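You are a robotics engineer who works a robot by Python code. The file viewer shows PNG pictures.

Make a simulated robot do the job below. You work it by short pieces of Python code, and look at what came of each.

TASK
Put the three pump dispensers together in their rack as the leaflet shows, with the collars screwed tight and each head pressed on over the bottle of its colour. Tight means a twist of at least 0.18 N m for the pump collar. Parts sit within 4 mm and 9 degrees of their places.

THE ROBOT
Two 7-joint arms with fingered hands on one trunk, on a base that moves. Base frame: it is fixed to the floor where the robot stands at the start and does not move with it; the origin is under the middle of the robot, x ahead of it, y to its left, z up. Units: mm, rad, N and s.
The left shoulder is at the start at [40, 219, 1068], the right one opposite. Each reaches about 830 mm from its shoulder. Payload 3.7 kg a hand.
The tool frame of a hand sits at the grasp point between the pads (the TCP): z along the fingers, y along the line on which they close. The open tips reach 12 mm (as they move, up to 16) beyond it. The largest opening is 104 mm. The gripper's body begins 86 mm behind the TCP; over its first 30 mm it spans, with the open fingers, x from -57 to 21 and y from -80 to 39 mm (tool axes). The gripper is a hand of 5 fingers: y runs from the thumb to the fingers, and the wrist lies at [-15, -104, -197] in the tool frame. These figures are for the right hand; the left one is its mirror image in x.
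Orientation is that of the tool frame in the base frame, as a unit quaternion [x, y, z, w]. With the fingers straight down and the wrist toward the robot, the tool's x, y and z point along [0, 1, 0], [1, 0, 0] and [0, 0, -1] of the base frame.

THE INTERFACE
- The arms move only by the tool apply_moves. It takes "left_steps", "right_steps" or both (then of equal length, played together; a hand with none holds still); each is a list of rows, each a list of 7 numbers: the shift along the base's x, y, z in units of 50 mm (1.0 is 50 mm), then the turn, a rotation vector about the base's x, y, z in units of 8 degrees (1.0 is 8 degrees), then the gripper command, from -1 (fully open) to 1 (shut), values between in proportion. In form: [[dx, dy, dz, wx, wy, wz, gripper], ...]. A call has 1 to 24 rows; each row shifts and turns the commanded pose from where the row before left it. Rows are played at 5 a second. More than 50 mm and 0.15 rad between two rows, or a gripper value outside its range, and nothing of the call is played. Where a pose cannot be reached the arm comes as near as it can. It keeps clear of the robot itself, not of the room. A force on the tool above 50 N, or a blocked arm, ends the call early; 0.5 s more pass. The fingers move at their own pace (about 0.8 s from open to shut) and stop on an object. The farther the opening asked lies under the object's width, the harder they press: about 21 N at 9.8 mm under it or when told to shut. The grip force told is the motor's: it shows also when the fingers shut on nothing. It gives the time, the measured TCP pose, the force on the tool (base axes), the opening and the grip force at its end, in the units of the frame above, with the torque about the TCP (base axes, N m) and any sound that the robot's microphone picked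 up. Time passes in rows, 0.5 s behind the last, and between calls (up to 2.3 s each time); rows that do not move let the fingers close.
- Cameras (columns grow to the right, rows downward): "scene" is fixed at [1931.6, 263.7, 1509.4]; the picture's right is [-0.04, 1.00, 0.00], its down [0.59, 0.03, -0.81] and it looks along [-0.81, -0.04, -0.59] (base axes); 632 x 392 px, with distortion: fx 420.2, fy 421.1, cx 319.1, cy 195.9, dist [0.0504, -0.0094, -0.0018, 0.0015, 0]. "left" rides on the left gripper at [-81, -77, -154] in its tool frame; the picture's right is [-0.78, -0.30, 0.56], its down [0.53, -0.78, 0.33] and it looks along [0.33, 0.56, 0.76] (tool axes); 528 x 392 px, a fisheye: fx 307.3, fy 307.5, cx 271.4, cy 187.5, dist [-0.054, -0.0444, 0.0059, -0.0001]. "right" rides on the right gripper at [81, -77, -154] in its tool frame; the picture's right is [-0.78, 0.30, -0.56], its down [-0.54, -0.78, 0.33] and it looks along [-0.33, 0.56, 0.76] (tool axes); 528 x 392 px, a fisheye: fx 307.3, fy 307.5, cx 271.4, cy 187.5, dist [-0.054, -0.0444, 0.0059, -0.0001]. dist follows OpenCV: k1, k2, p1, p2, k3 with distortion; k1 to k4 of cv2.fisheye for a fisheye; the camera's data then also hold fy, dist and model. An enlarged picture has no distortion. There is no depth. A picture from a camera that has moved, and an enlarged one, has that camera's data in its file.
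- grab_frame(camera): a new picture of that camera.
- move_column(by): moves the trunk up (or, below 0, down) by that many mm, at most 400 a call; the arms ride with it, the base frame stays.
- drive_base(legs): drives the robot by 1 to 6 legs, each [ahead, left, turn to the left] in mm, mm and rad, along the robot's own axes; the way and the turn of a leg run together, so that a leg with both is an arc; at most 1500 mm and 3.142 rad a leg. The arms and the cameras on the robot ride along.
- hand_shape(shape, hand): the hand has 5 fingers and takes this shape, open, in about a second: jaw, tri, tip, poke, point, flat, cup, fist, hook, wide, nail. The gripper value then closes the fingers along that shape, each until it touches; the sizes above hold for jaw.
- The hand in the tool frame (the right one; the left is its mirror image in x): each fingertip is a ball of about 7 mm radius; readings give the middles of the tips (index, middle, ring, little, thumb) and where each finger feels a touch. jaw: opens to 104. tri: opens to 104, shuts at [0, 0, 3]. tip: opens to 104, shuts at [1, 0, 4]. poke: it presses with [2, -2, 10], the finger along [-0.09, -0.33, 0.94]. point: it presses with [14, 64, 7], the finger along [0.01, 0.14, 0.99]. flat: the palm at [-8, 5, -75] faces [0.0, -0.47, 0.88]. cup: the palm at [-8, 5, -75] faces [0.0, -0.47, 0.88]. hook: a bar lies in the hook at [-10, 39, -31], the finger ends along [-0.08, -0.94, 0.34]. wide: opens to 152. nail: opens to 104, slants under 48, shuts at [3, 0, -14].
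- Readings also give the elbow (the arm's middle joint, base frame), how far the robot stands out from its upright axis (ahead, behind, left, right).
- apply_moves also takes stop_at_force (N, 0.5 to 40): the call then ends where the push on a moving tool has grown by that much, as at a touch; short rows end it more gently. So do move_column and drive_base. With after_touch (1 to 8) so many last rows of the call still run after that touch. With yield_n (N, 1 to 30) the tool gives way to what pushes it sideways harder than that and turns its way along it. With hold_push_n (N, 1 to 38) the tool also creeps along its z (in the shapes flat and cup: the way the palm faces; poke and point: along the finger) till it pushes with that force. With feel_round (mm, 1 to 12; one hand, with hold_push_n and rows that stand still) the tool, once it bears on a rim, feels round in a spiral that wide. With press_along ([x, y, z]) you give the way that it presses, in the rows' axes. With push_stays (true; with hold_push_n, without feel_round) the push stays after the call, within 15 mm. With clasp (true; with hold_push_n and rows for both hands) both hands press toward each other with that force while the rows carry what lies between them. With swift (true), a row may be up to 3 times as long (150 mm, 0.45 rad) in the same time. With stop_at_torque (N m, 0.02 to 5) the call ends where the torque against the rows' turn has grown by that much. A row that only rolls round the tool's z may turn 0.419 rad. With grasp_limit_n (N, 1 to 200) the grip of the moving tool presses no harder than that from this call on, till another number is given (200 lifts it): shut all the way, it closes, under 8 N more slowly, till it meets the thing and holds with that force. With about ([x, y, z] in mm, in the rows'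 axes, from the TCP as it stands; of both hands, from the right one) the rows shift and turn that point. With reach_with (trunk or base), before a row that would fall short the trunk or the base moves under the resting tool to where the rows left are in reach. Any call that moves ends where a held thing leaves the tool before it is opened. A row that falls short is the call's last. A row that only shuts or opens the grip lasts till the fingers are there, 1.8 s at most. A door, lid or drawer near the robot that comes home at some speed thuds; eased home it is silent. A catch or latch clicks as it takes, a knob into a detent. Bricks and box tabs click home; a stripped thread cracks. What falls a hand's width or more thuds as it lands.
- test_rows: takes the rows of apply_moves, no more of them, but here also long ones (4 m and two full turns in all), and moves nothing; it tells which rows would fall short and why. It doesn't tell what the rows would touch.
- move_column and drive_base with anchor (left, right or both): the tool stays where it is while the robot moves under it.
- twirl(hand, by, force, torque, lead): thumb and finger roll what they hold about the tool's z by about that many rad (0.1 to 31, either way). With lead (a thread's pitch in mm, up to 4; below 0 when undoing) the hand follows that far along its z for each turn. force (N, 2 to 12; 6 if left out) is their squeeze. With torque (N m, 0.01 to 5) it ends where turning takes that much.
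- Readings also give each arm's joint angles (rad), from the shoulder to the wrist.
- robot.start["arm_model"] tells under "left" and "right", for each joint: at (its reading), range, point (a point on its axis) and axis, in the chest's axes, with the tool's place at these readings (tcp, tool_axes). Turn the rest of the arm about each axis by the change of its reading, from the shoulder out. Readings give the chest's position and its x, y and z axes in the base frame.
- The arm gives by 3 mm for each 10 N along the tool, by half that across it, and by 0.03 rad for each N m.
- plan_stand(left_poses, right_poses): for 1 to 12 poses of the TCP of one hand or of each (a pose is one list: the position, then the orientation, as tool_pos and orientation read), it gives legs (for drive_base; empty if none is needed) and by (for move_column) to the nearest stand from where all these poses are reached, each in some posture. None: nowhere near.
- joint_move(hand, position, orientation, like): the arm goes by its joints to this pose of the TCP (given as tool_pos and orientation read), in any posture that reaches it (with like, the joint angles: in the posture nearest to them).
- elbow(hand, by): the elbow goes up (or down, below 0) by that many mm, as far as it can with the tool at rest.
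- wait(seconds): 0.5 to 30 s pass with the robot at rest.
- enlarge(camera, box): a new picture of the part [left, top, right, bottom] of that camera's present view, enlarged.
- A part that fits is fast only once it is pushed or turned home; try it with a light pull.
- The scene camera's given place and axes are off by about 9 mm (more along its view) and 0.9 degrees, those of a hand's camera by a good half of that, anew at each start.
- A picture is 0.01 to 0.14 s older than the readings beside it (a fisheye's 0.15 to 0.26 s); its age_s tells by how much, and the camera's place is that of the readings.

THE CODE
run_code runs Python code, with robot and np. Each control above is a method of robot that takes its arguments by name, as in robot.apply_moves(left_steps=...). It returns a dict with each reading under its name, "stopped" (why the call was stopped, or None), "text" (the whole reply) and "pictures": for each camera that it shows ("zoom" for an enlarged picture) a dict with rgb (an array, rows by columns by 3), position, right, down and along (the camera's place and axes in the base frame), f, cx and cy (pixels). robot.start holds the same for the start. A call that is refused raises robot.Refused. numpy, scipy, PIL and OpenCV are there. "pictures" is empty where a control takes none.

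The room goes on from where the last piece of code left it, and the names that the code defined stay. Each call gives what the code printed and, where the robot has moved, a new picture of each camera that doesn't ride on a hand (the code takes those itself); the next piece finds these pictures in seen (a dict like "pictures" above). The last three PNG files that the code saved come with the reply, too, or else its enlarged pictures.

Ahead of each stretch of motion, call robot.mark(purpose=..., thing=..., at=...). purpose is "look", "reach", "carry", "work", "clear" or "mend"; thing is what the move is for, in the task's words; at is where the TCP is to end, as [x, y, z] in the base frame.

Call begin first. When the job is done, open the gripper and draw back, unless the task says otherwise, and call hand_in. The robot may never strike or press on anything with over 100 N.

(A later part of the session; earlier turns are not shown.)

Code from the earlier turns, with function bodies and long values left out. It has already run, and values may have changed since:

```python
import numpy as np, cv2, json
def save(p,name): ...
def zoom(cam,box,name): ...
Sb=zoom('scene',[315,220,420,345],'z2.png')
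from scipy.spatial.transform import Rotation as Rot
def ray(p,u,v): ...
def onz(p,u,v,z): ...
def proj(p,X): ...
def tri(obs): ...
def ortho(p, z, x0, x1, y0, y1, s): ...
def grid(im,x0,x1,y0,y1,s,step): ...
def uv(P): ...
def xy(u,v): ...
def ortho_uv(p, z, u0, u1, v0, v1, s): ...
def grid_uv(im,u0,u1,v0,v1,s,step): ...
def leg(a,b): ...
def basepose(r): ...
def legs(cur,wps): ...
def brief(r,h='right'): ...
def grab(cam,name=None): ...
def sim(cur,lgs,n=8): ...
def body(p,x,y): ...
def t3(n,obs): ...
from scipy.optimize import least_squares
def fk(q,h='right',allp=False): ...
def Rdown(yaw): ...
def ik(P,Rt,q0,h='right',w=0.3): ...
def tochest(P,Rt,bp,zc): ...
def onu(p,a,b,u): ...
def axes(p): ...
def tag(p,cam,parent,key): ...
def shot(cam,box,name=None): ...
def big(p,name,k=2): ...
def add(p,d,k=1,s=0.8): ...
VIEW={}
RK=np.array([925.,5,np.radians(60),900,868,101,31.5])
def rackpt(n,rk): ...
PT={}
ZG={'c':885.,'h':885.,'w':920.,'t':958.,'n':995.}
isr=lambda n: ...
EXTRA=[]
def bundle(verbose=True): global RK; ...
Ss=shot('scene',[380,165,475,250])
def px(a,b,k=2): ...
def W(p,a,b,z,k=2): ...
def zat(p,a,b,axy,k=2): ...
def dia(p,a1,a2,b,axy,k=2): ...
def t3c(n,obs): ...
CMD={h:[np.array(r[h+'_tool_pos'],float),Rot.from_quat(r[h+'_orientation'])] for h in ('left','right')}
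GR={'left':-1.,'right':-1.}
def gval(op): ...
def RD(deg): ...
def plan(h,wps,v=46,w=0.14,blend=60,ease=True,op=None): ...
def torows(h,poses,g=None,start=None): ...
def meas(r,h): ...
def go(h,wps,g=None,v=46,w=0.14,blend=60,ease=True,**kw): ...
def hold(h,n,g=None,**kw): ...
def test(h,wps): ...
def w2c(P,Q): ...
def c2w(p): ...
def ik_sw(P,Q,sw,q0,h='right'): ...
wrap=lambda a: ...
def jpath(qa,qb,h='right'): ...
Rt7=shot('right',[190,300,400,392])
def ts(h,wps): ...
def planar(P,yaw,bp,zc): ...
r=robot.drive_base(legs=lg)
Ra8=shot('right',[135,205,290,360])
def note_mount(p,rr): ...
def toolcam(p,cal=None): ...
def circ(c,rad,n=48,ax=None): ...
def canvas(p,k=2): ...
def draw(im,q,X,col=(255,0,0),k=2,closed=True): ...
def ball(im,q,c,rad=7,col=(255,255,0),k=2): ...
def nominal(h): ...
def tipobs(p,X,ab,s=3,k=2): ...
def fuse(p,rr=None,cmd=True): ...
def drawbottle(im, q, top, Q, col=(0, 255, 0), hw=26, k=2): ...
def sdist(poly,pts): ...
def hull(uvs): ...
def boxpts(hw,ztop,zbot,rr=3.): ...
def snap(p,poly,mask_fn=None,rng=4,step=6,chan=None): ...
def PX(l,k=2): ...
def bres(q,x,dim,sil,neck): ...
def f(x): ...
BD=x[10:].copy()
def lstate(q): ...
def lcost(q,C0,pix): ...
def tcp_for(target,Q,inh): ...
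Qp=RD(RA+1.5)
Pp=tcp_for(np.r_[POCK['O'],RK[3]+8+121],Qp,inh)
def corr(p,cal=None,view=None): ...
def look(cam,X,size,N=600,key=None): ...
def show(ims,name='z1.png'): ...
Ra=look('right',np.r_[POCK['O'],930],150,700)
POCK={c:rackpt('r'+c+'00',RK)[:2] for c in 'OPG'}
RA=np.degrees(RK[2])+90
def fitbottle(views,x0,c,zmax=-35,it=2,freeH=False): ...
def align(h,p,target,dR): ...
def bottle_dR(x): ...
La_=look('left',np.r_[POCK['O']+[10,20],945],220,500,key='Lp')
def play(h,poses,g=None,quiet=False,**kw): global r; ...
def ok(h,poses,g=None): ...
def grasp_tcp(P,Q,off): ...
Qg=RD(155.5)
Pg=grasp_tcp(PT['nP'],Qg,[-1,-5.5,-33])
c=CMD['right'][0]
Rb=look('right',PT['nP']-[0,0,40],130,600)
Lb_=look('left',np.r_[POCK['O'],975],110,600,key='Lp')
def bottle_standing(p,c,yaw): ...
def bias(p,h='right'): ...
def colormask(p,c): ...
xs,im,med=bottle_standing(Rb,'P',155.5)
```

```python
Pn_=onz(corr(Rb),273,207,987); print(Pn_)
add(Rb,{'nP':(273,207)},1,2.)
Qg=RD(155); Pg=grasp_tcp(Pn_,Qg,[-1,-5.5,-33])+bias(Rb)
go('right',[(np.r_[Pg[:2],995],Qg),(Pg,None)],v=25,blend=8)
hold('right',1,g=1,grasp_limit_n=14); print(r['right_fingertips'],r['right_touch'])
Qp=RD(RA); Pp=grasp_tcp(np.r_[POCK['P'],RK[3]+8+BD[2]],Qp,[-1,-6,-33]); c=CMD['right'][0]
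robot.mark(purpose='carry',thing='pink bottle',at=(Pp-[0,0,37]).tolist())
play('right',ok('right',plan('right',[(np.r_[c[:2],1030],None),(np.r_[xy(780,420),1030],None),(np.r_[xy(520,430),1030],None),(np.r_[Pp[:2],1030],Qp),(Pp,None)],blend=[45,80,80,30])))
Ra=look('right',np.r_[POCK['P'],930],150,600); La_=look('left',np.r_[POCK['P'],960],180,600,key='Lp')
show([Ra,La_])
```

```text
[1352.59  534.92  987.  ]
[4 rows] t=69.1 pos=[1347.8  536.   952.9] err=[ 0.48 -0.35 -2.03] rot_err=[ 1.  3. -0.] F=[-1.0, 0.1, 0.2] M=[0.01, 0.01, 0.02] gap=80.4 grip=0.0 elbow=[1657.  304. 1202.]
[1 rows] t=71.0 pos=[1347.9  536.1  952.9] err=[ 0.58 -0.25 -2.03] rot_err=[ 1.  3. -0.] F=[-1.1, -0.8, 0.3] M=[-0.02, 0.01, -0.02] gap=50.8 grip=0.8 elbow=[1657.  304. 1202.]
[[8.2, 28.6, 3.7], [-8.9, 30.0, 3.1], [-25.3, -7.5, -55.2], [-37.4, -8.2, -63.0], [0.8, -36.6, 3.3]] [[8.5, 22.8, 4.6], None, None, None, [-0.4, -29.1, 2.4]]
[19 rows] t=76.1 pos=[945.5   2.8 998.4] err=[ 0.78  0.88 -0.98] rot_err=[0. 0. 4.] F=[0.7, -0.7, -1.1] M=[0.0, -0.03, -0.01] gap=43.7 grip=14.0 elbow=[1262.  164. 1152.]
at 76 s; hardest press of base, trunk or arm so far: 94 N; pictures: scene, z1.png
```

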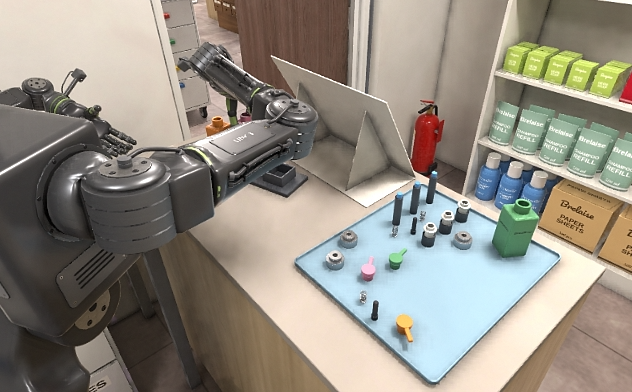

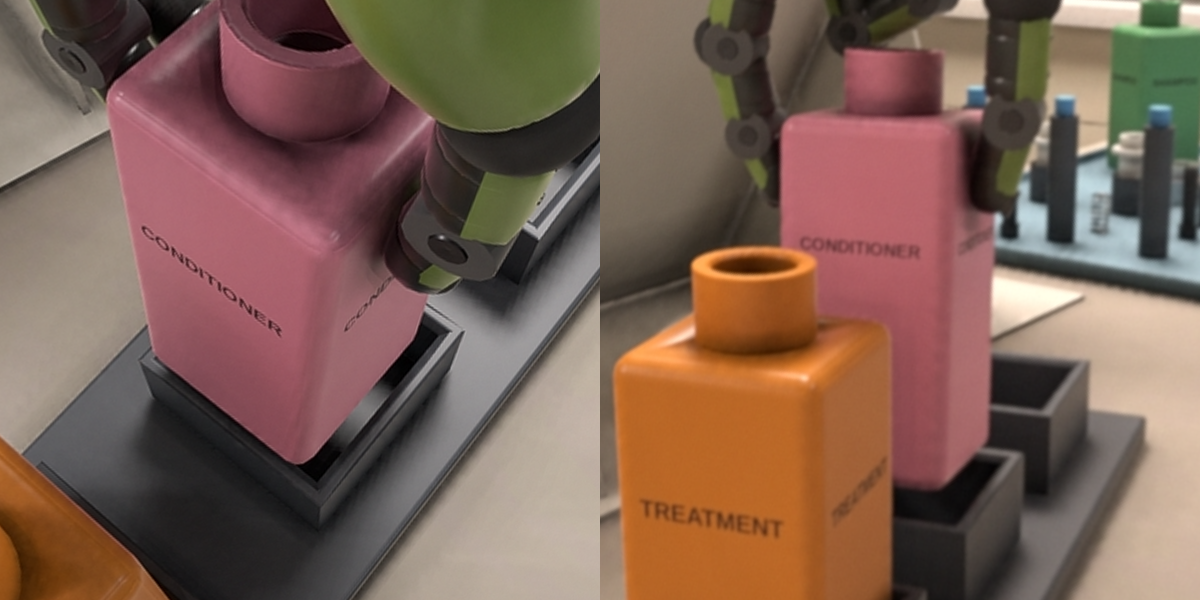

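```python
add(Ra,{'rP--':(320,503),'rP+-':(465,333),'rP-+':(139,358),'bP--':(319,528),'bP+-':(448,372),'bP-+':(153,396)},1,1.2)
add(La_,{'rP--':(358,527),'rP+-':(424,454),'rG--':(451,411),'rG+-':(490,362)},1,1.2)
bundle(False); POCK={c:rackpt('r'+c+'00',RK)[:2] for c in 'OPG'}; RA=np.degrees(RK[2])+90; print(RK,RA,VIEW[Ra['key']],VIEW['Lp'])
tp,tq=Ra['tool']
xb,bot,ims=fitbottle([Ra,La_],np.r_[tp+tq.apply([-1,-6,-33]),np.radians(RA),0,0],'P'); show(ims); print('pocket',POCK['P'],RK[3],RA)
```

```text
[950.41  -0.13   1.07 902.38 872.87  99.95  31.44] 151.1260531418184 [-0.19 -0.37 -0.06  0.    0.   -0.  ] [-0.03 -0.09  0.1  -0.    0.   -0.  ]
top [ 949.37    4.78 1033.18] bottom [946.87  -5.48 911.54] yaw 151.0 tilt [-4.82  1.17] H 122.1 med 0.48
pocket [950.41  -0.13] 902.3764974954917 151.1260531418184
at 76 s; hardest press of base, trunk or arm so far: 94 N; pictures: z1.png
```

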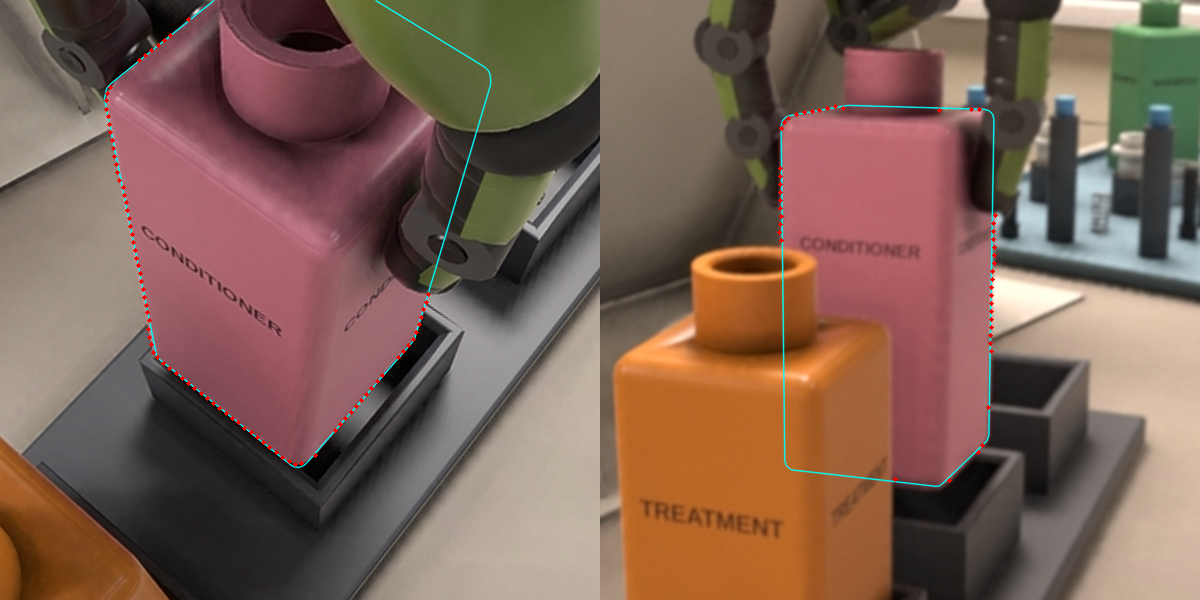

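```python
Pn,Qn=align('right',bot,np.r_[POCK['P'],RK[3]+4],bottle_dR(xb))
robot.mark(purpose='carry',thing='pink bottle',at=(Pn-[0,0,33]).tolist())
go('right',[(Pn,Qn)],v=10,w=0.06,ease=False)
go('right',[(Pn-[0,0,37],None)],v=6,ease=False,stop_at_force=5)
print('went down',Pn[2]-CMD['right'][0][2])
La_=look('left',np.r_[POCK['P'],950],180,500,key='Lp'); show([La_])
```

```text
[2 rows] t=76.9 pos=[948.5  -0.7 994.8] err=[ 2.04 -0.55  0.34] rot_err=[ 4. -2. -1.] F=[0.0, 0.7, -0.9] M=[0.0, -0.02, -0.02] gap=43.7 grip=14.0 elbow=[1254.  150. 1159.]
[7 rows] t=79.1 pos=[945.5   1.6 962.7] err=[-0.96  1.75  0.  ] rot_err=[-1. -2.  0.] F=[-0.5, -1.0, 0.5] M=[-0.02, -0.05, 0.01] gap=44.3 grip=14.1 elbow=[1256.  148. 1140.]
    ["stopped in row 7 (right hand): the force on the tool changed by as much as was asked; the commanded pose now lies on the row's line, as far along as the tool got"]
went down 31.761037817859233
at 79 s; hardest press of base, trunk or arm so far: 94 N; pictures: scene, z1.png
```

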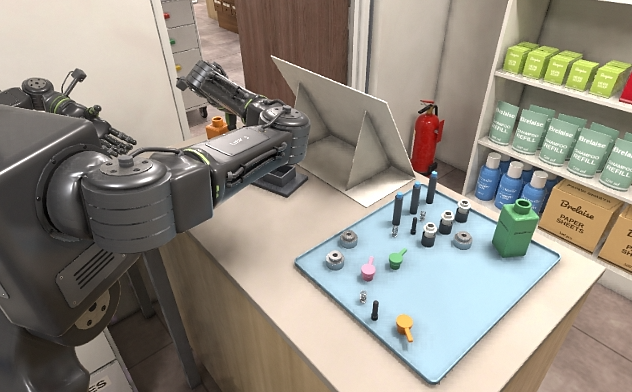

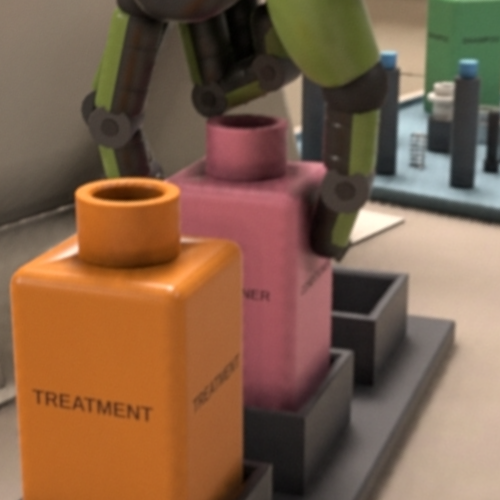

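```python
HANDPTS=[(np.array(p,float),rad) for p,rad in [((9,50,3),10),((-9,50,3),10),((0,-50,3),10),((9,55,-35),13),((-9,55,-35),13),((8,35,-80),15),((-45,35,-60),14),((-45,25,-100),16),((0,-55,-40),16),((0,-55,-90),26),((81,-77,-160),32),((45,-85,-170),25),((-15,-104,-197),55),((-15,-50,-130),48)]]
LEAFX=np.array([[60,858],[230,1127],[268,858.]])
def leafdist(P,Q):
    best=1e9
    for p,rad in HANDPTS:
        X=P+Q.apply(p); u,v=uv(X); d2=max(0,sdist(LEAFX,np.array([[v,X[2]]]))[0]); du=max(0,190-u,u-632); best=min(best,np.hypot(d2,du)-rad)
    return best
_ok=ok
def ok(h,poses,g=None,marg=12):
    d=min(leafdist(*p) for p in poses)
    if d<marg: raise RuntimeError(f'leaflet {d:.0f}')
    print('leaflet clearance',round(d)); return _ok(h,poses,g)
robot.mark(purpose='clear',thing='pink bottle',at=[*Pn[:2],1040])
hold('right',1,g=gval(80))
Qg=RD(100.5); Pg=grasp_tcp(PT['nG']+[-2,-2,0],Qg,[-1,-5.5,-33])
c=CMD['right'][0]
robot.mark(purpose='reach',thing='green bottle',at=Pg.tolist())
play('right',ok('right',plan('right',[(np.r_[c[:2],1050],None),(np.r_[xy(720,400),1050],RD(135)),(np.r_[Pg[:2],1050],Qg),(np.r_[Pg[:2],1007],None)],blend=[35,150,35])))
Rb=look('right',PT['nG']-[0,0,40],130,600); Lb_=look('left',np.r_[POCK['P'],975],110,600,key='Lp')
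im=Rb['rgb'].copy(); drawbottle(im,corr(Rb),PT['nG'],Rot.from_euler('z',100.5,degrees=True),hw=24.9,k=1); show([im,Lb_]); print(r['right_joint angles'])
```

```text
[1 rows] t=80.6 pos=[945.7   2.  962.3] err=[-0.76  2.15 -0.4 ] rot_err=[ 3. -5. -1.] F=[-0.1, 0.4, 0.1] M=[-0.02, 0.0, -0.03] gap=79.6 grip=0.0 elbow=[1256.  148. 1140.]
Traceback (most recent call last):
  File "code61", line 19, in <module>
    play('right',ok('right',plan('right',[(np.r_[c[:2],1050],None),(np.r_[xy(720,400),1050],RD(135)),(np.r_[Pg[:2],1050],Qg),(np.r_[Pg[:2],1007],None)],blend=[35,150,35])))
                 ~~^^^^^^^^^^^^^^^^^^^^^^^^^^^^^^^^^^^^^^^^^^^^^^^^^^^^^^^^^^^^^^^^^^^^^^^^^^^^^^^^^^^^^^^^^^^^^^^^^^^^^^^^^^^^^^^^^^^^^^^^^^^^^^^^^^^^^^^^^^^^^^^^^^^^^^^^
  File "code61", line 12, in ok
    if d<marg: raise RuntimeError(f'leaflet {d:.0f}')
               ^^^^^^^^^^^^^^^^^^^^^^^^^^^^^^^^^^^^^^
RuntimeError: leaflet -55
at 81 s; hardest press of base, trunk or arm so far: 94 N; pictures: scene
```

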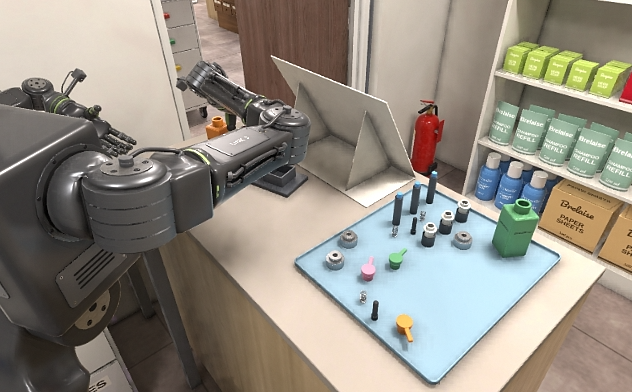

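```python
print(sdist(LEAFX,np.array([[200,900.],[400,1000.],[400,860.],[230,1200.]])))
from matplotlib.path import Path as _P
```

```text
[-42.   150.56 132.02  73.  ]
Traceback (most recent call last):
  File "code62", line 3, in <module>
    from matplotlib.path import Path as _P
ModuleNotFoundError: No module named 'matplotlib'
at 81 s; hardest press of base, trunk or arm so far: 94 N; pictures: none, as the robot has not moved
```

```python
def leafdist(P,Q):
    best=1e9
    for p,rad in HANDPTS:
        X=P+Q.apply(p); u,v=uv(X); d2=cv2.pointPolygonTest(LEAFX.astype(np.float32),(float(v),float(X[2])),True)
        du=max(0,190-u,u-632); best=min(best,np.hypot(max(0,-d2),du)-rad)
    return best
play('right',ok('right',plan('right',[(np.r_[c[:2],1050],None),(np.r_[xy(720,400),1050],RD(135)),(np.r_[Pg[:2],1050],Qg),(np.r_[Pg[:2],1007],None)],blend=[35,150,35])))
Rb=look('right',PT['nG']-[0,0,40],130,600); Lb_=look('left',np.r_[POCK['P'],975],110,600,key='Lp')
im=Rb['rgb'].copy(); drawbottle(im,corr(Rb),PT['nG'],Rot.from_euler('z',100.5,degrees=True),hw=24.9,k=1); show([im,Lb_]); print(r['right_joint angles'])
```

```text
leaflet clearance 75
[21 rows] t=85.9 pos=[1237.6  615.6 1005.2] err=[-1.23  0.26 -1.8 ] rot_err=[6. 3. 3.] F=[0.1, 0.1, -0.3] M=[0.0, 0.03, 0.0] gap=79.6 grip=0.1 elbow=[1493.  320. 1170.]
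[1.344, 1.215, -1.117, 0.867, 0.911, -1.216, 0.784]
at 86 s; hardest press of base, trunk or arm so far: 94 N; pictures: scene, z1.png
```

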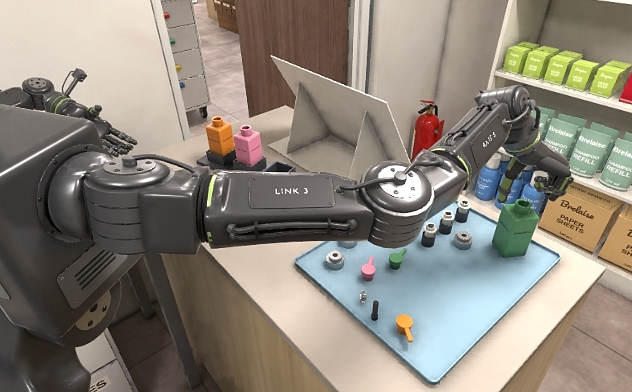

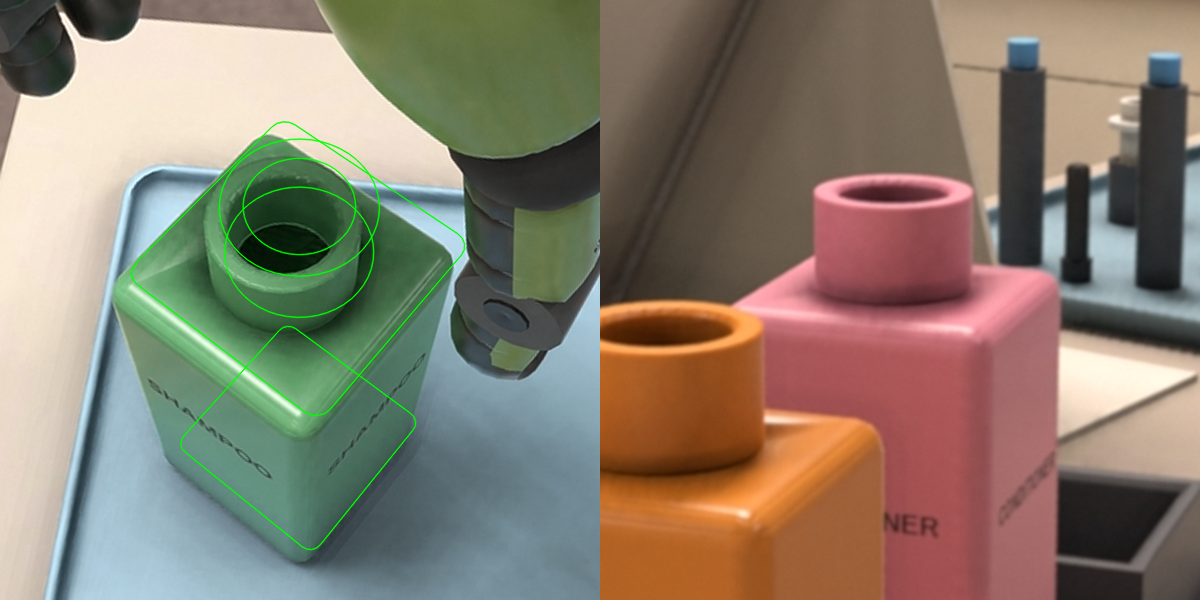

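```python
Rs1=look('right',np.r_[xy(765,180),890],190,900)
Pn_=onz(corr(Rb),283,223,987); print(Pn_)
add(Rb,{'nG':(283,223)},1,2.)
Qg=RD(100.5); Pg=grasp_tcp(Pn_,Qg,[-1,-4.5,-33])+bias(Rb)
go('right',[(np.r_[Pg[:2],995],Qg),(Pg,None)],v=25,blend=8,g=[gval(80),gval(76),gval(72),gval(68)])
hold('right',2,g=1,grasp_limit_n=14); print(r['right_fingertips'],r['right_touch'])
assert r['right_gripper_force']>8
Qp=RD(RA); Pp=grasp_tcp(np.r_[POCK['G'],RK[3]+8+BD[2]],Qp,[-1,-6,-33]); c=CMD['right'][0]
robot.mark(purpose='carry',thing='green bottle',at=(Pp-[0,0,37]).tolist())
play('right',ok('right',plan('right',[(np.r_[c[:2],1040],None),(np.r_[xy(820,390),1040],RD(125)),(np.r_[Pp[:2],1040],Qp),(Pp,None)],blend=[35,110,30])))
Ra=look('right',np.r_[POCK['G'],930],150,600); La_=look('left',np.r_[POCK['G'],960],180,600,key='Lp')
show([Ra,La_]); show([Rs1],'z2.png')
```

```text
[1238.49  611.56  987.  ]
[4 rows] t=87.1 pos=[1237.   614.3  955. ] err=[-0.29 -1.29 -0.44] rot_err=[4. 2. 3.] F=[-0.6, -0.5, 0.3] M=[0.01, 0.02, 0.01] gap=67.8 grip=0.0 elbow=[1495.  318. 1154.]
[2 rows] t=89.2 pos=[1236.9  614.5  955.5] err=[-0.39 -1.09  0.06] rot_err=[6. 3. 3.] F=[-0.7, 0.5, 0.7] M=[-0.01, 0.0, 0.01] gap=44.1 grip=13.8 elbow=[1495.  318. 1154.]
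[[9.4, 27.6, 2.8], [-8.9, 27.8, 4.0], [-24.8, -6.8, -62.5], [-35.9, -7.1, -67.9], [1.2, -34.6, 2.6]] [[8.7, 22.6, 4.3], [-9.0, 23.4, 4.6], None, None, [1.2, -28.9, 3.8]]
leaflet clearance 44
[19 rows] t=93.6 pos=[992.   87.4 999.8] err=[-0.94 -2.01  0.32] rot_err=[-2.  3. -4.] F=[0.1, -0.2, -1.5] M=[0.02, 0.02, 0.01] gap=43.7 grip=14.1 elbow=[1318.  230. 1138.]
at 94 s; hardest press of base, trunk or arm so far: 94 N; pictures: scene, z1.png, z2.png
```

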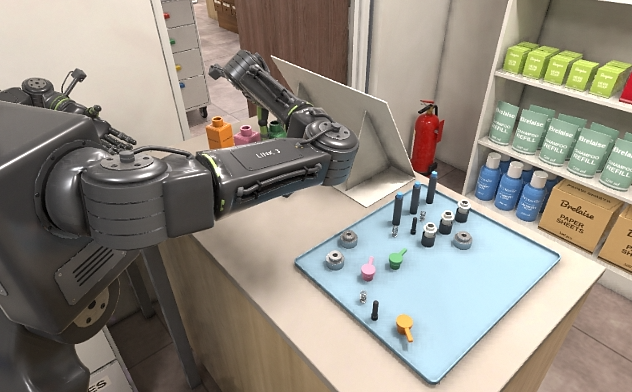

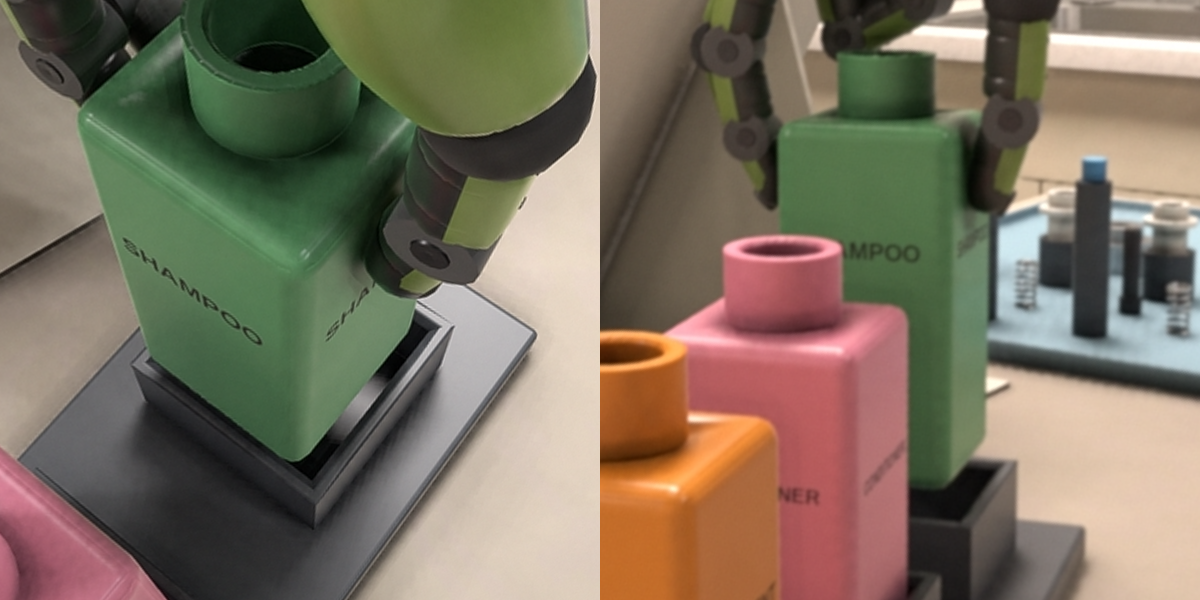

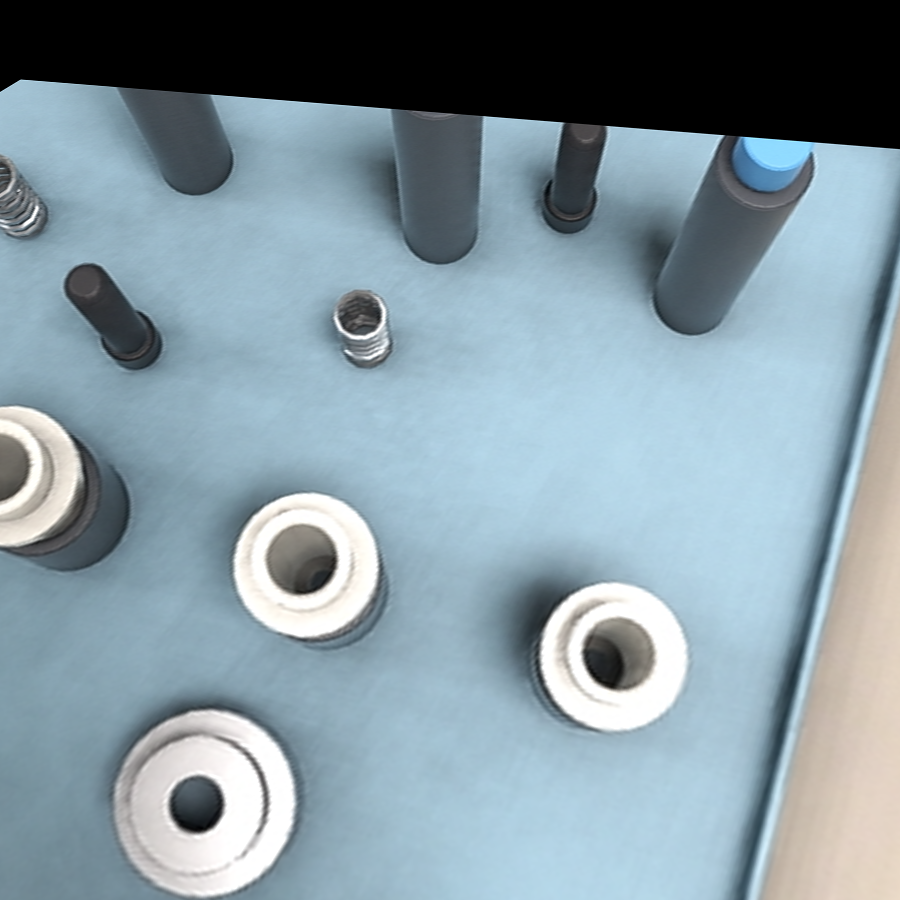

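```python
add(Ra,{'rG--':(315,503),'rG+-':(455,326),'rG-+':(131,364),'bG--':(314,528),'bG+-':(439,366),'bG-+':(146,402)},1,1.2)
add(La_,{'rG--':(370,528),'rG+-':(417,461)},1,1.2)
ZG['m']=906.; ZG['s']=886.
add(Rs1,{'w1':(618,653),'w2':(301,559),'cC':(196,803),'s2':(360,314),'m2':(85,284),'m1':(586,131)},1,1.5)
add(Rt7,{'m2':(660,580),'s3':(514,562)},2,1.2)
add(Ra8,{'s3':(884,122)},2,1.2)
add(Ss,{'m2':(521,485),'s3':(340,570),'s2':(595,433)},2,1.5)
add(Lb_,{'m1':(478,166)},1,2)
add(Sb,{'m3':(342,256),'s1':(303,225)},1,1.5)
add(Ra8,{'s1':(552,1042)},2,2)
bundle(False); POCK={c:rackpt('r'+c+'00',RK)[:2] for c in 'OPG'}; RA=np.degrees(RK[2])+90; print(RK,RA,VIEW[Ra['key']],VIEW['Lp'],ZG)
tp,tq=Ra['tool']
xb,bot,ims=fitbottle([Ra,La_],np.r_[tp+tq.apply([-1,-4,-33]),np.radians(RA),0,0],'G'); show(ims); print('pocket',POCK['G'],RK[3],RA)
```

```text
[950.03   0.35   1.07 902.19 872.63  99.89  31.43] 151.20331604617675 [-0.38  0.21 -0.13 -0.    0.    0.  ] [-0.15 -0.11 -0.08 -0.    0.   -0.  ] {'c': np.float64(890.4743132616231), 'h': np.float64(886.6191887982483), 'w': np.float64(914.0412415015035), 't': np.float64(950.7514004206769), 'n': np.float64(988.3856065566565), 'm': np.float64(908.8341522371028), 's': np.float64(887.9098742019697)}
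top [ 994.54   88.15 1033.58] bottom [995.3   83.65 911.57] yaw 150.6 tilt [-2.12 -0.35] H 122.1 med 0.3
pocket [998.15  87.88] 902.1851630994598 151.20331604617675
at 94 s; hardest press of base, trunk or arm so far: 94 N; pictures: z1.png
```

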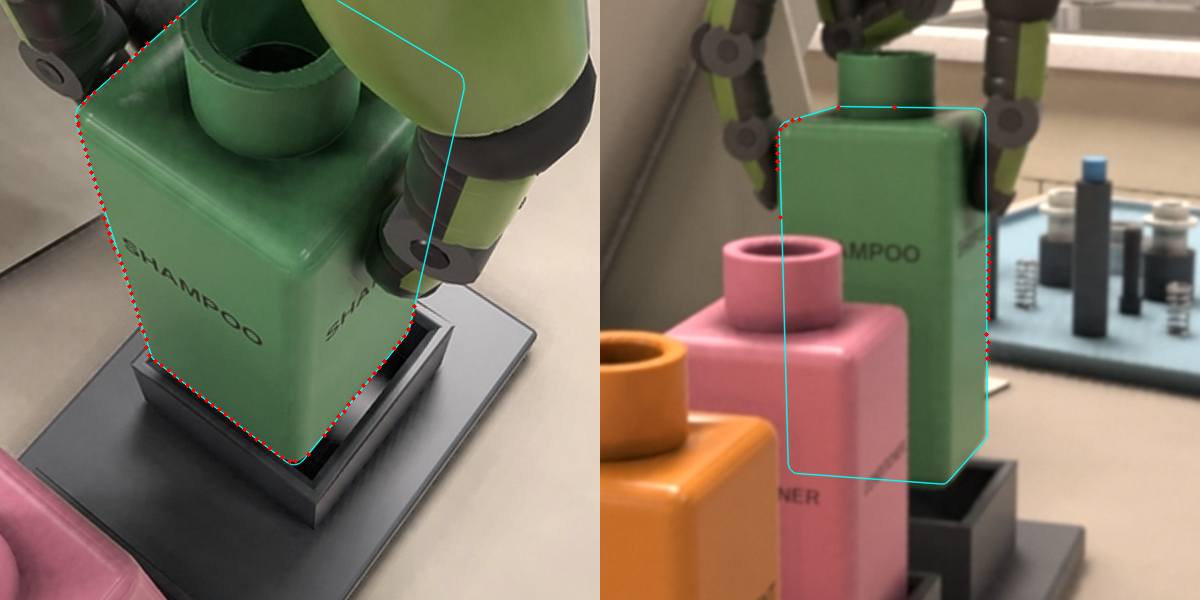

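```python
Pn,Qn=align('right',bot+[0,0.4,-0.8],np.r_[POCK['G'],RK[3]+3.5],bottle_dR(xb))
robot.mark(purpose='carry',thing='green bottle',at=(Pn-[0,0,33]).tolist())
go('right',[(Pn,Qn),(Pn-[0,0,37],None)],v=6,blend=1,ease=False,stop_at_force=5)
dz=Pn[2]-CMD['right'][0][2]; print('went down',dz)
assert dz>29
robot.mark(purpose='clear',thing='green bottle',at=[*Pn[:2],1030])
hold('right',1,g=gval(76))
go('right',[(np.r_[Pn[:2],1035],RD(RA+4))],v=35)
Rn=look('right',np.r_[POCK['G']-[22,40],995],150,800); Ln=look('left',np.r_[POCK['P'],995],120,800,key='Lp')
show([Rn,Ln])
```

```text
[8 rows] t=96.2 pos=[994.   88.  960.8] err=[-2.32 -1.95  0.  ] rot_err=[-3. -0. -3.] F=[0.5, 0.3, 1.8] M=[-0.03, -0.05, 0.0] gap=44.1 grip=13.3 elbow=[1322.  230. 1122.]
    ["stopped in row 8 (right hand): the force on the tool changed by as much as was asked; the commanded pose now lies on the row's line, as far along as the tool got"]
went down 33.74543031402925
[1 rows] t=98.3 pos=[995.9  90.7 960.2] err=[-0.42  0.75 -0.6 ] rot_err=[-2.  1. -0.] F=[0.4, 0.0, 0.0] M=[-0.03, 0.0, 0.02] gap=77.1 grip=0.0 elbow=[1323.  232. 1121.]
[4 rows] t=99.5 pos=[ 996.4   90.1 1034.7] err=[ 0.08  0.15 -0.3 ] rot_err=[-2.  6.  4.] F=[0.7, 0.0, -0.3] M=[0.05, 0.01, -0.01] gap=77.1 grip=0.0 elbow=[1323.  235. 1156.]
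at 100 s; hardest press of base, trunk or arm so far: 94 N; pictures: scene, z1.png
```

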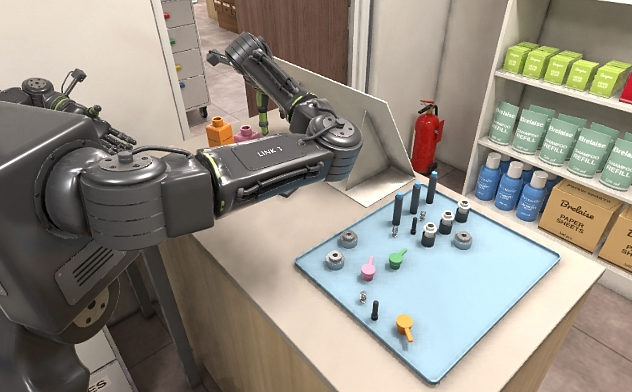

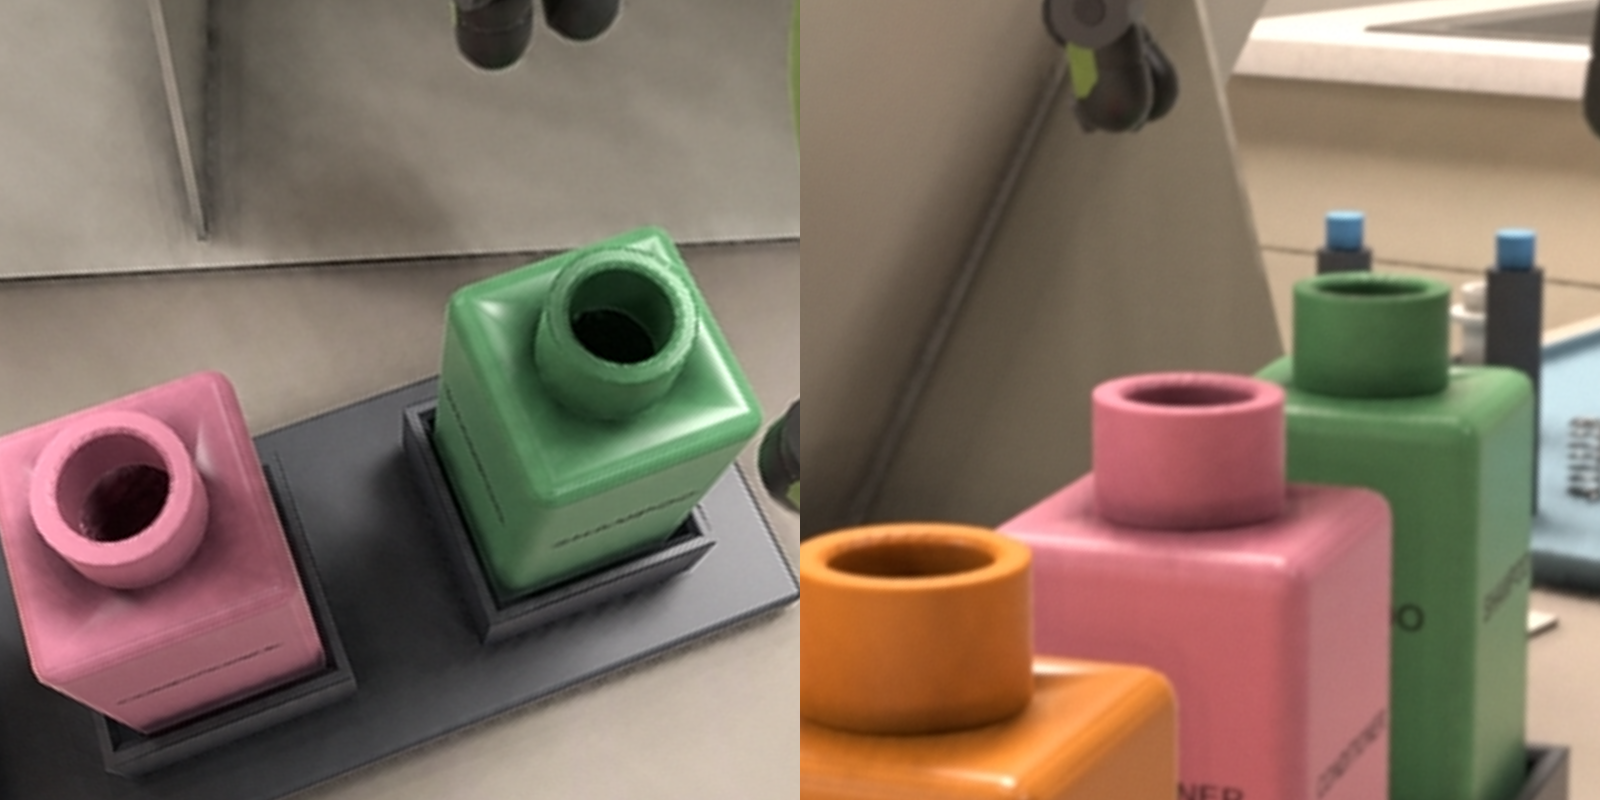

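```python
ZG['k']=995.
add(Rn,{'kG':(623,315),'kP':(111,489),'rG--':(494,621),'rG+-':(716,541),'rP+-':(356,683)},1,1.5)
add(Ln,{'kG':(572,285),'kP':(389,392),'kO':(113,555),'t1':(545,215),'t2':(716,233)},1,1.5)
PT['kO']=np.r_[POCK['O'],995]
EXTRA.append(lambda cal,pt,zg:(pt['kO'][:2]-POCK['O'])/2.)
bundle(False); print({k:PT[k] for k in('kO','kP','kG','w1','w2','w3')},POCK)
Qg=RD(150); Pg=grasp_tcp(PT['w3']-[0,0,7.5],Qg,[1,0,3.5])
robot.mark(purpose='reach',thing='pump housing',at=Pg.tolist())
r=robot.hand_shape(shape='tip',hand='right'); GR['right']=-1; print(r['right_fingertips'],r['right_finger_gap'])
c=CMD['right'][0]
play('right',ok('right',plan('right',[(np.r_[xy(700,390),1035],RD(155)),(np.r_[Pg[:2],1010],Qg),(Pg+[0,0,22],None)],blend=[90,45])),g=gval(46))
print(r['right_fingertips'])
Rb=look('right',PT['w3'],90,700); Sb_=look('scene',PT['w3']+[0,0,5],100,700)
im=Rb['rgb'].copy(); draw(im,corr(Rb),circ(PT['w3'],9.35),k=1); draw(im,corr(Rb),circ(PT['w3']-[0,0,6],14.35),k=1)
for i in (0,1,4): ball(im,toolcam(Rb),r['right_fingertips'][i],k=1)
show([im,Sb_])
```

```text
{'kO': array([901.6 , -87.72, 996.17]), 'kP': array([949.4 ,   0.17, 996.17]), 'kG': array([997.64,  88.56, 996.17]), 'w1': array([1141.27,  535.34,  914.04]), 'w2': array([1184.39,  490.86,  914.04]), 'w3': array([1227.62,  446.46,  914.04])} {'O': array([901.92, -87.19]), 'P': array([950.03,   0.35]), 'G': array([998.15,  87.88])}
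[[0.6, 58.0, 2.9], [-9.4, -3.8, -45.7], [-25.6, -6.6, -54.5], [-37.1, -7.3, -60.9], [0.6, -59.0, 0.9]] 96.1
leaflet clearance 53
[14 rows] t=104.6 pos=[1228.   447.8  930.4] err=[-0.12  0.48 -1.64] rot_err=[-1.  2.  0.] F=[-0.3, -0.3, -0.3] M=[-0.01, -0.02, 0.01] gap=45.4 grip=0.1 elbow=[1602.  317. 1187.]
[[0.1, 30.3, 3.7], [-8.8, -3.5, -47.2], [-25.6, -6.6, -54.5], [-35.1, -8.4, -62.1], [0.3, -30.5, 3.1]]
at 105 s; hardest press of base, trunk or arm so far: 94 N; pictures: scene, z1.png
```

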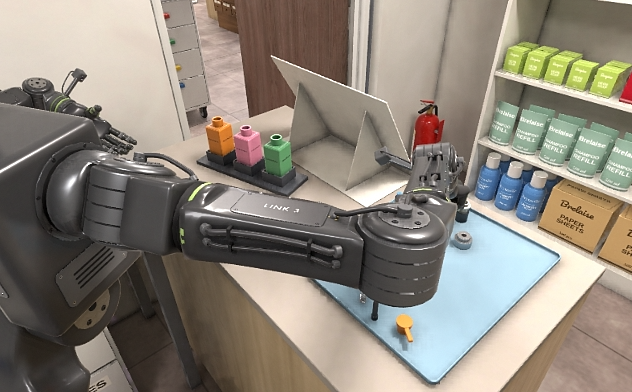

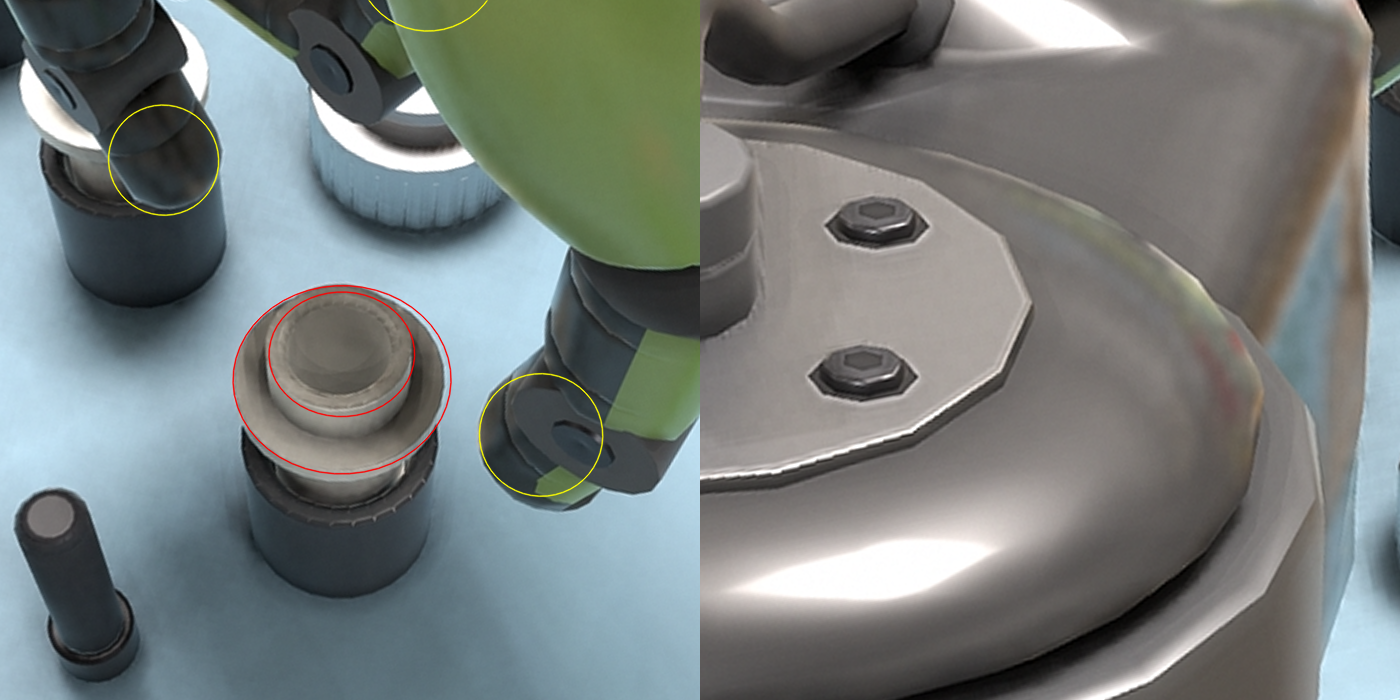

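```python
add(Rb,{'w3':(340,347),'m2':(52,517)},1,2.)
bundle(False); print(PT['w3'],VIEW[Rb['key']],ZG['w'])
def rel_tcp(p,X,Q,off):
    """command that brings tool offset 'off' onto the point X, as measured relative to picture p"""
    q=corr(p); q0=corr(p,view=np.zeros(6)); A=axes(q0)@axes(q).T
    Xl=q0['position']+A@(np.array(X)-q['position'])
    return Xl-Q.apply(off)+bias(p)
Pg=rel_tcp(Rb,PT['w3']-[0,0,7.5],Qg,[0.5,0,3.5]); print(Pg,CMD['right'][0],bias(Rb))
go('right',[(Pg,Qg)],v=12,g=[gval(46),gval(44),gval(40)])
Lt=look('left',PT['w3'],110,600,key='Lp'); Rc_=look('right',PT['w3']-[0,0,8],80,600)
im=Lt['rgb'].copy(); tp,tq=Rc_['tool']
for i in (0,4): ball(im,corr(Lt),tp+tq.apply(r['right_fingertips'][i]),k=1)
draw(im,corr(Lt),circ(PT['w3']-[0,0,7.5],14),k=1)
show([Rc_,im])
```

```text
[1227.55  446.64  914.12] [-0.27  0.2   0.01 -0.   -0.    0.  ] 914.1201905405712
[1228.15  447.38  911.25] [1228.12  447.32  932.04] [0.55 0.04 0.86]
[2 rows] t=105.4 pos=[1227.6  446.1  909.2] err=[-0.55 -1.28 -2.05] rot_err=[-1.  2.  0.] F=[-0.4, -0.5, -0.4] M=[-0.04, -0.02, 0.0] gap=42.4 grip=0.0 elbow=[1598.  315. 1184.]
at 105 s; hardest press of base, trunk or arm so far: 94 N; pictures: scene, z1.png
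```

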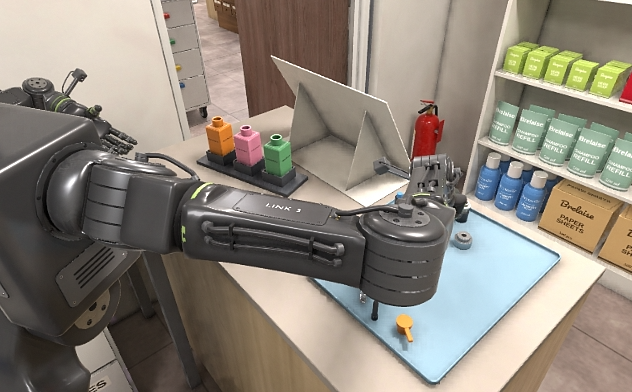

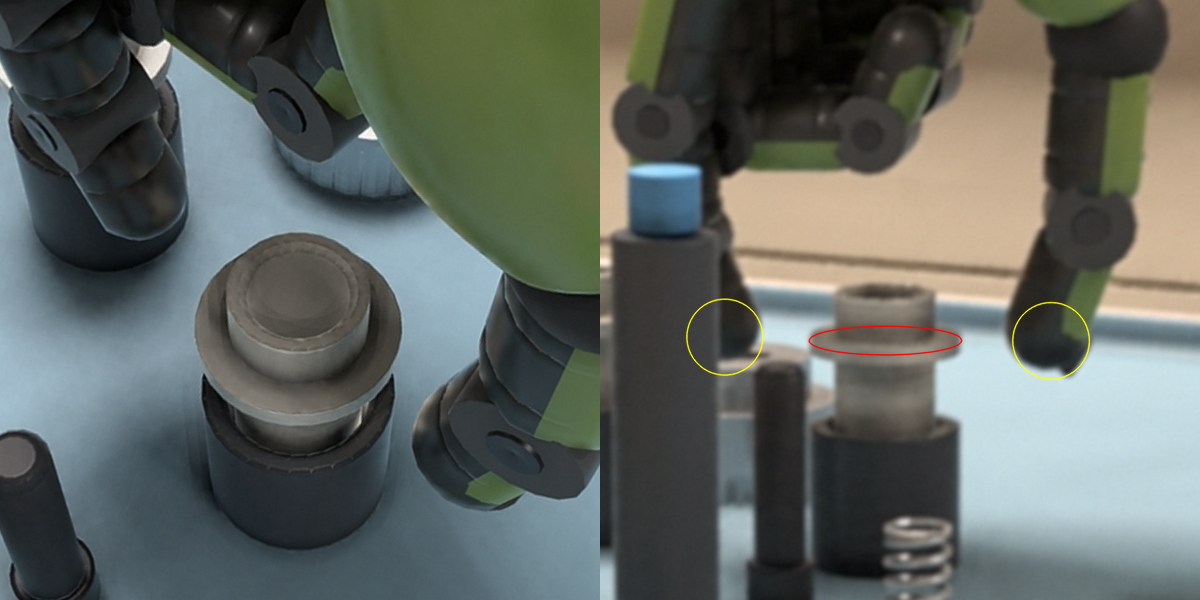

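```python
go('right',[(Pg-[0,0,2.8],None)],g=gval(36))
hold('right',2,g=1,grasp_limit_n=6); print(r['right_fingertips'],r['right_touch'])
Lt=look('left',PT['w3'],110,600,key='Lp'); Rc_=look('right',PT['w3']-[0,0,8],80,600)
show([Rc_,Lt])
```

```text
[1 rows] t=106.1 pos=[1227.5  444.6  906.8] err=[-0.65 -2.78 -1.65] rot_err=[-1.  2. -2.] F=[0.6, 0.9, 0.6] M=[0.0, 0.04, 0.01] gap=35.6 grip=0.0 elbow=[1596.  319. 1185.]
[2 rows] t=107.7 pos=[1227.7  444.3  906.8] err=[-0.45 -3.08 -1.65] rot_err=[-1.  2.  0.] F=[0.1, 0.0, -0.6] M=[-0.02, -0.06, -0.04] gap=23.6 grip=6.1 elbow=[1596.  319. 1185.]
[[0.1, 16.6, 4.1], [-7.5, -3.0, -53.9], [-24.2, -8.0, -60.7], [-36.0, -7.5, -65.9], [-0.4, -17.3, 2.1]] [[-0.2, 13.5, 1.5], None, None, None, [-0.7, -12.2, 1.9]]
at 108 s; hardest press of base, trunk or arm so far: 94 N; pictures: scene, z1.png
```

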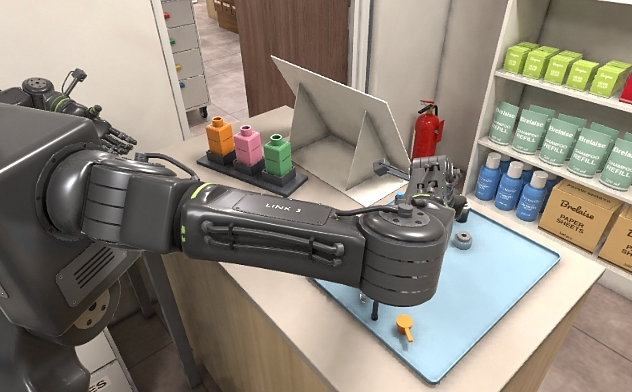

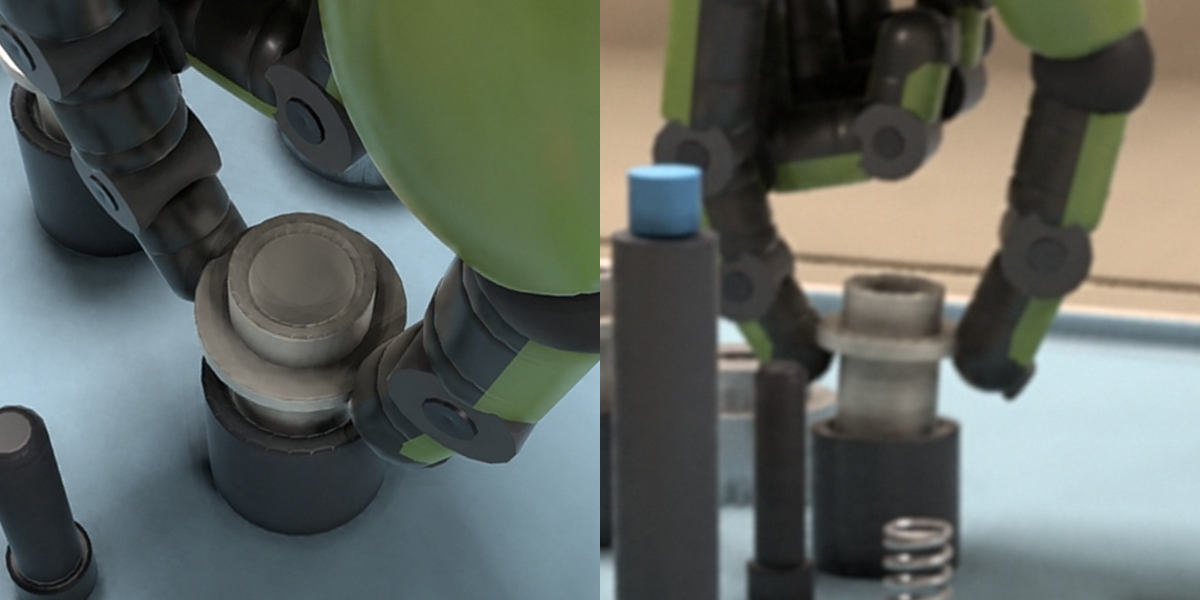

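```python
def fuse(p,rr=None,wc=4):
    h=p['cam']; t,A=nominal(h); L_=[meas(rr or r,h),tuple(CMD[h])]
    Ps=[p['position']]+[P+Q.apply(t) for P,Q in L_]; Rs=[Rot.from_matrix(axes(p))]+[Q*Rot.from_matrix(A) for P,Q in L_]
    p['raw']=(np.array(p['position']),axes(p))
    M=Rot.concatenate(Rs).mean(weights=[1,1,0.7]).as_matrix(); Qt=Rot.from_matrix(M@A.T)
    Pt=np.average([p['position']-Qt.apply(t),L_[0][0],L_[1][0]],0,weights=[1,1,wc])
    if h=='left' and p['key']=='Lp' and 'LPOSE' in globals(): Pt,Qt=LPOSE; M=Qt.as_matrix()@A
    p['position']=Pt+Qt.apply(t); p['right'],p['down'],p['along']=M.T
    p['tool']=(Pt,Qt); p['cmd']=(CMD[h][0].copy(),CMD[h][1]); return p
LPOSE=Ln['tool']
print([np.round(p['position'],2) for p in (Lt,Ln,La_,Lb_)])
Qp=RD(180); c=CMD['right'][0]
Pp=grasp_tcp(PT['kO']+[0,0,5+49],Qp,[0,-1,-9])
robot.mark(purpose='carry',thing='pump housing',at=(Pp-[0,0,36]).tolist())
go('right',[(c+[0,0,30],None)],v=12)
play('right',ok('right',plan('right',[(np.r_[c[:2],1010],None),(np.r_[xy(640,420),1055],RD(165)),(np.r_[Pp[:2],1062],Qp),(Pp,None)],v=42,blend=[40,100,18])))
Ra=look('right',PT['kO']+[0,0,22],80,700); La_=look('left',PT['kO']+[0,0,24],80,700,key='Lp')
show([Ra,La_])
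```

```text
[array([ 880.53, -429.32, 1091.91]), array([ 879.75, -429.49, 1091.35]), array([ 879.83, -429.62, 1091.48]), array([ 880.66, -428.53, 1091.85])]
[5 rows] t=109.1 pos=[1228.1  446.2  937.3] err=[-0.05 -1.18 -1.15] rot_err=[-1.  2.  0.] F=[-0.3, 0.0, 0.5] M=[-0.02, 0.01, 0.0] gap=16.7 grip=6.5 elbow=[1603.  316. 1188.]
leaflet clearance 67
[20 rows] t=114.3 pos=[ 899.3  -88.3 1039.5] err=[-1.31 -0.57 -1.7 ] rot_err=[ 0.  0. -3.] F=[0.7, -0.3, -0.4] M=[0.02, 0.04, 0.01] gap=15.6 grip=5.7 elbow=[1234.  103. 1172.]
at 114 s; hardest press of base, trunk or arm so far: 94 N; pictures: scene, z1.png
```

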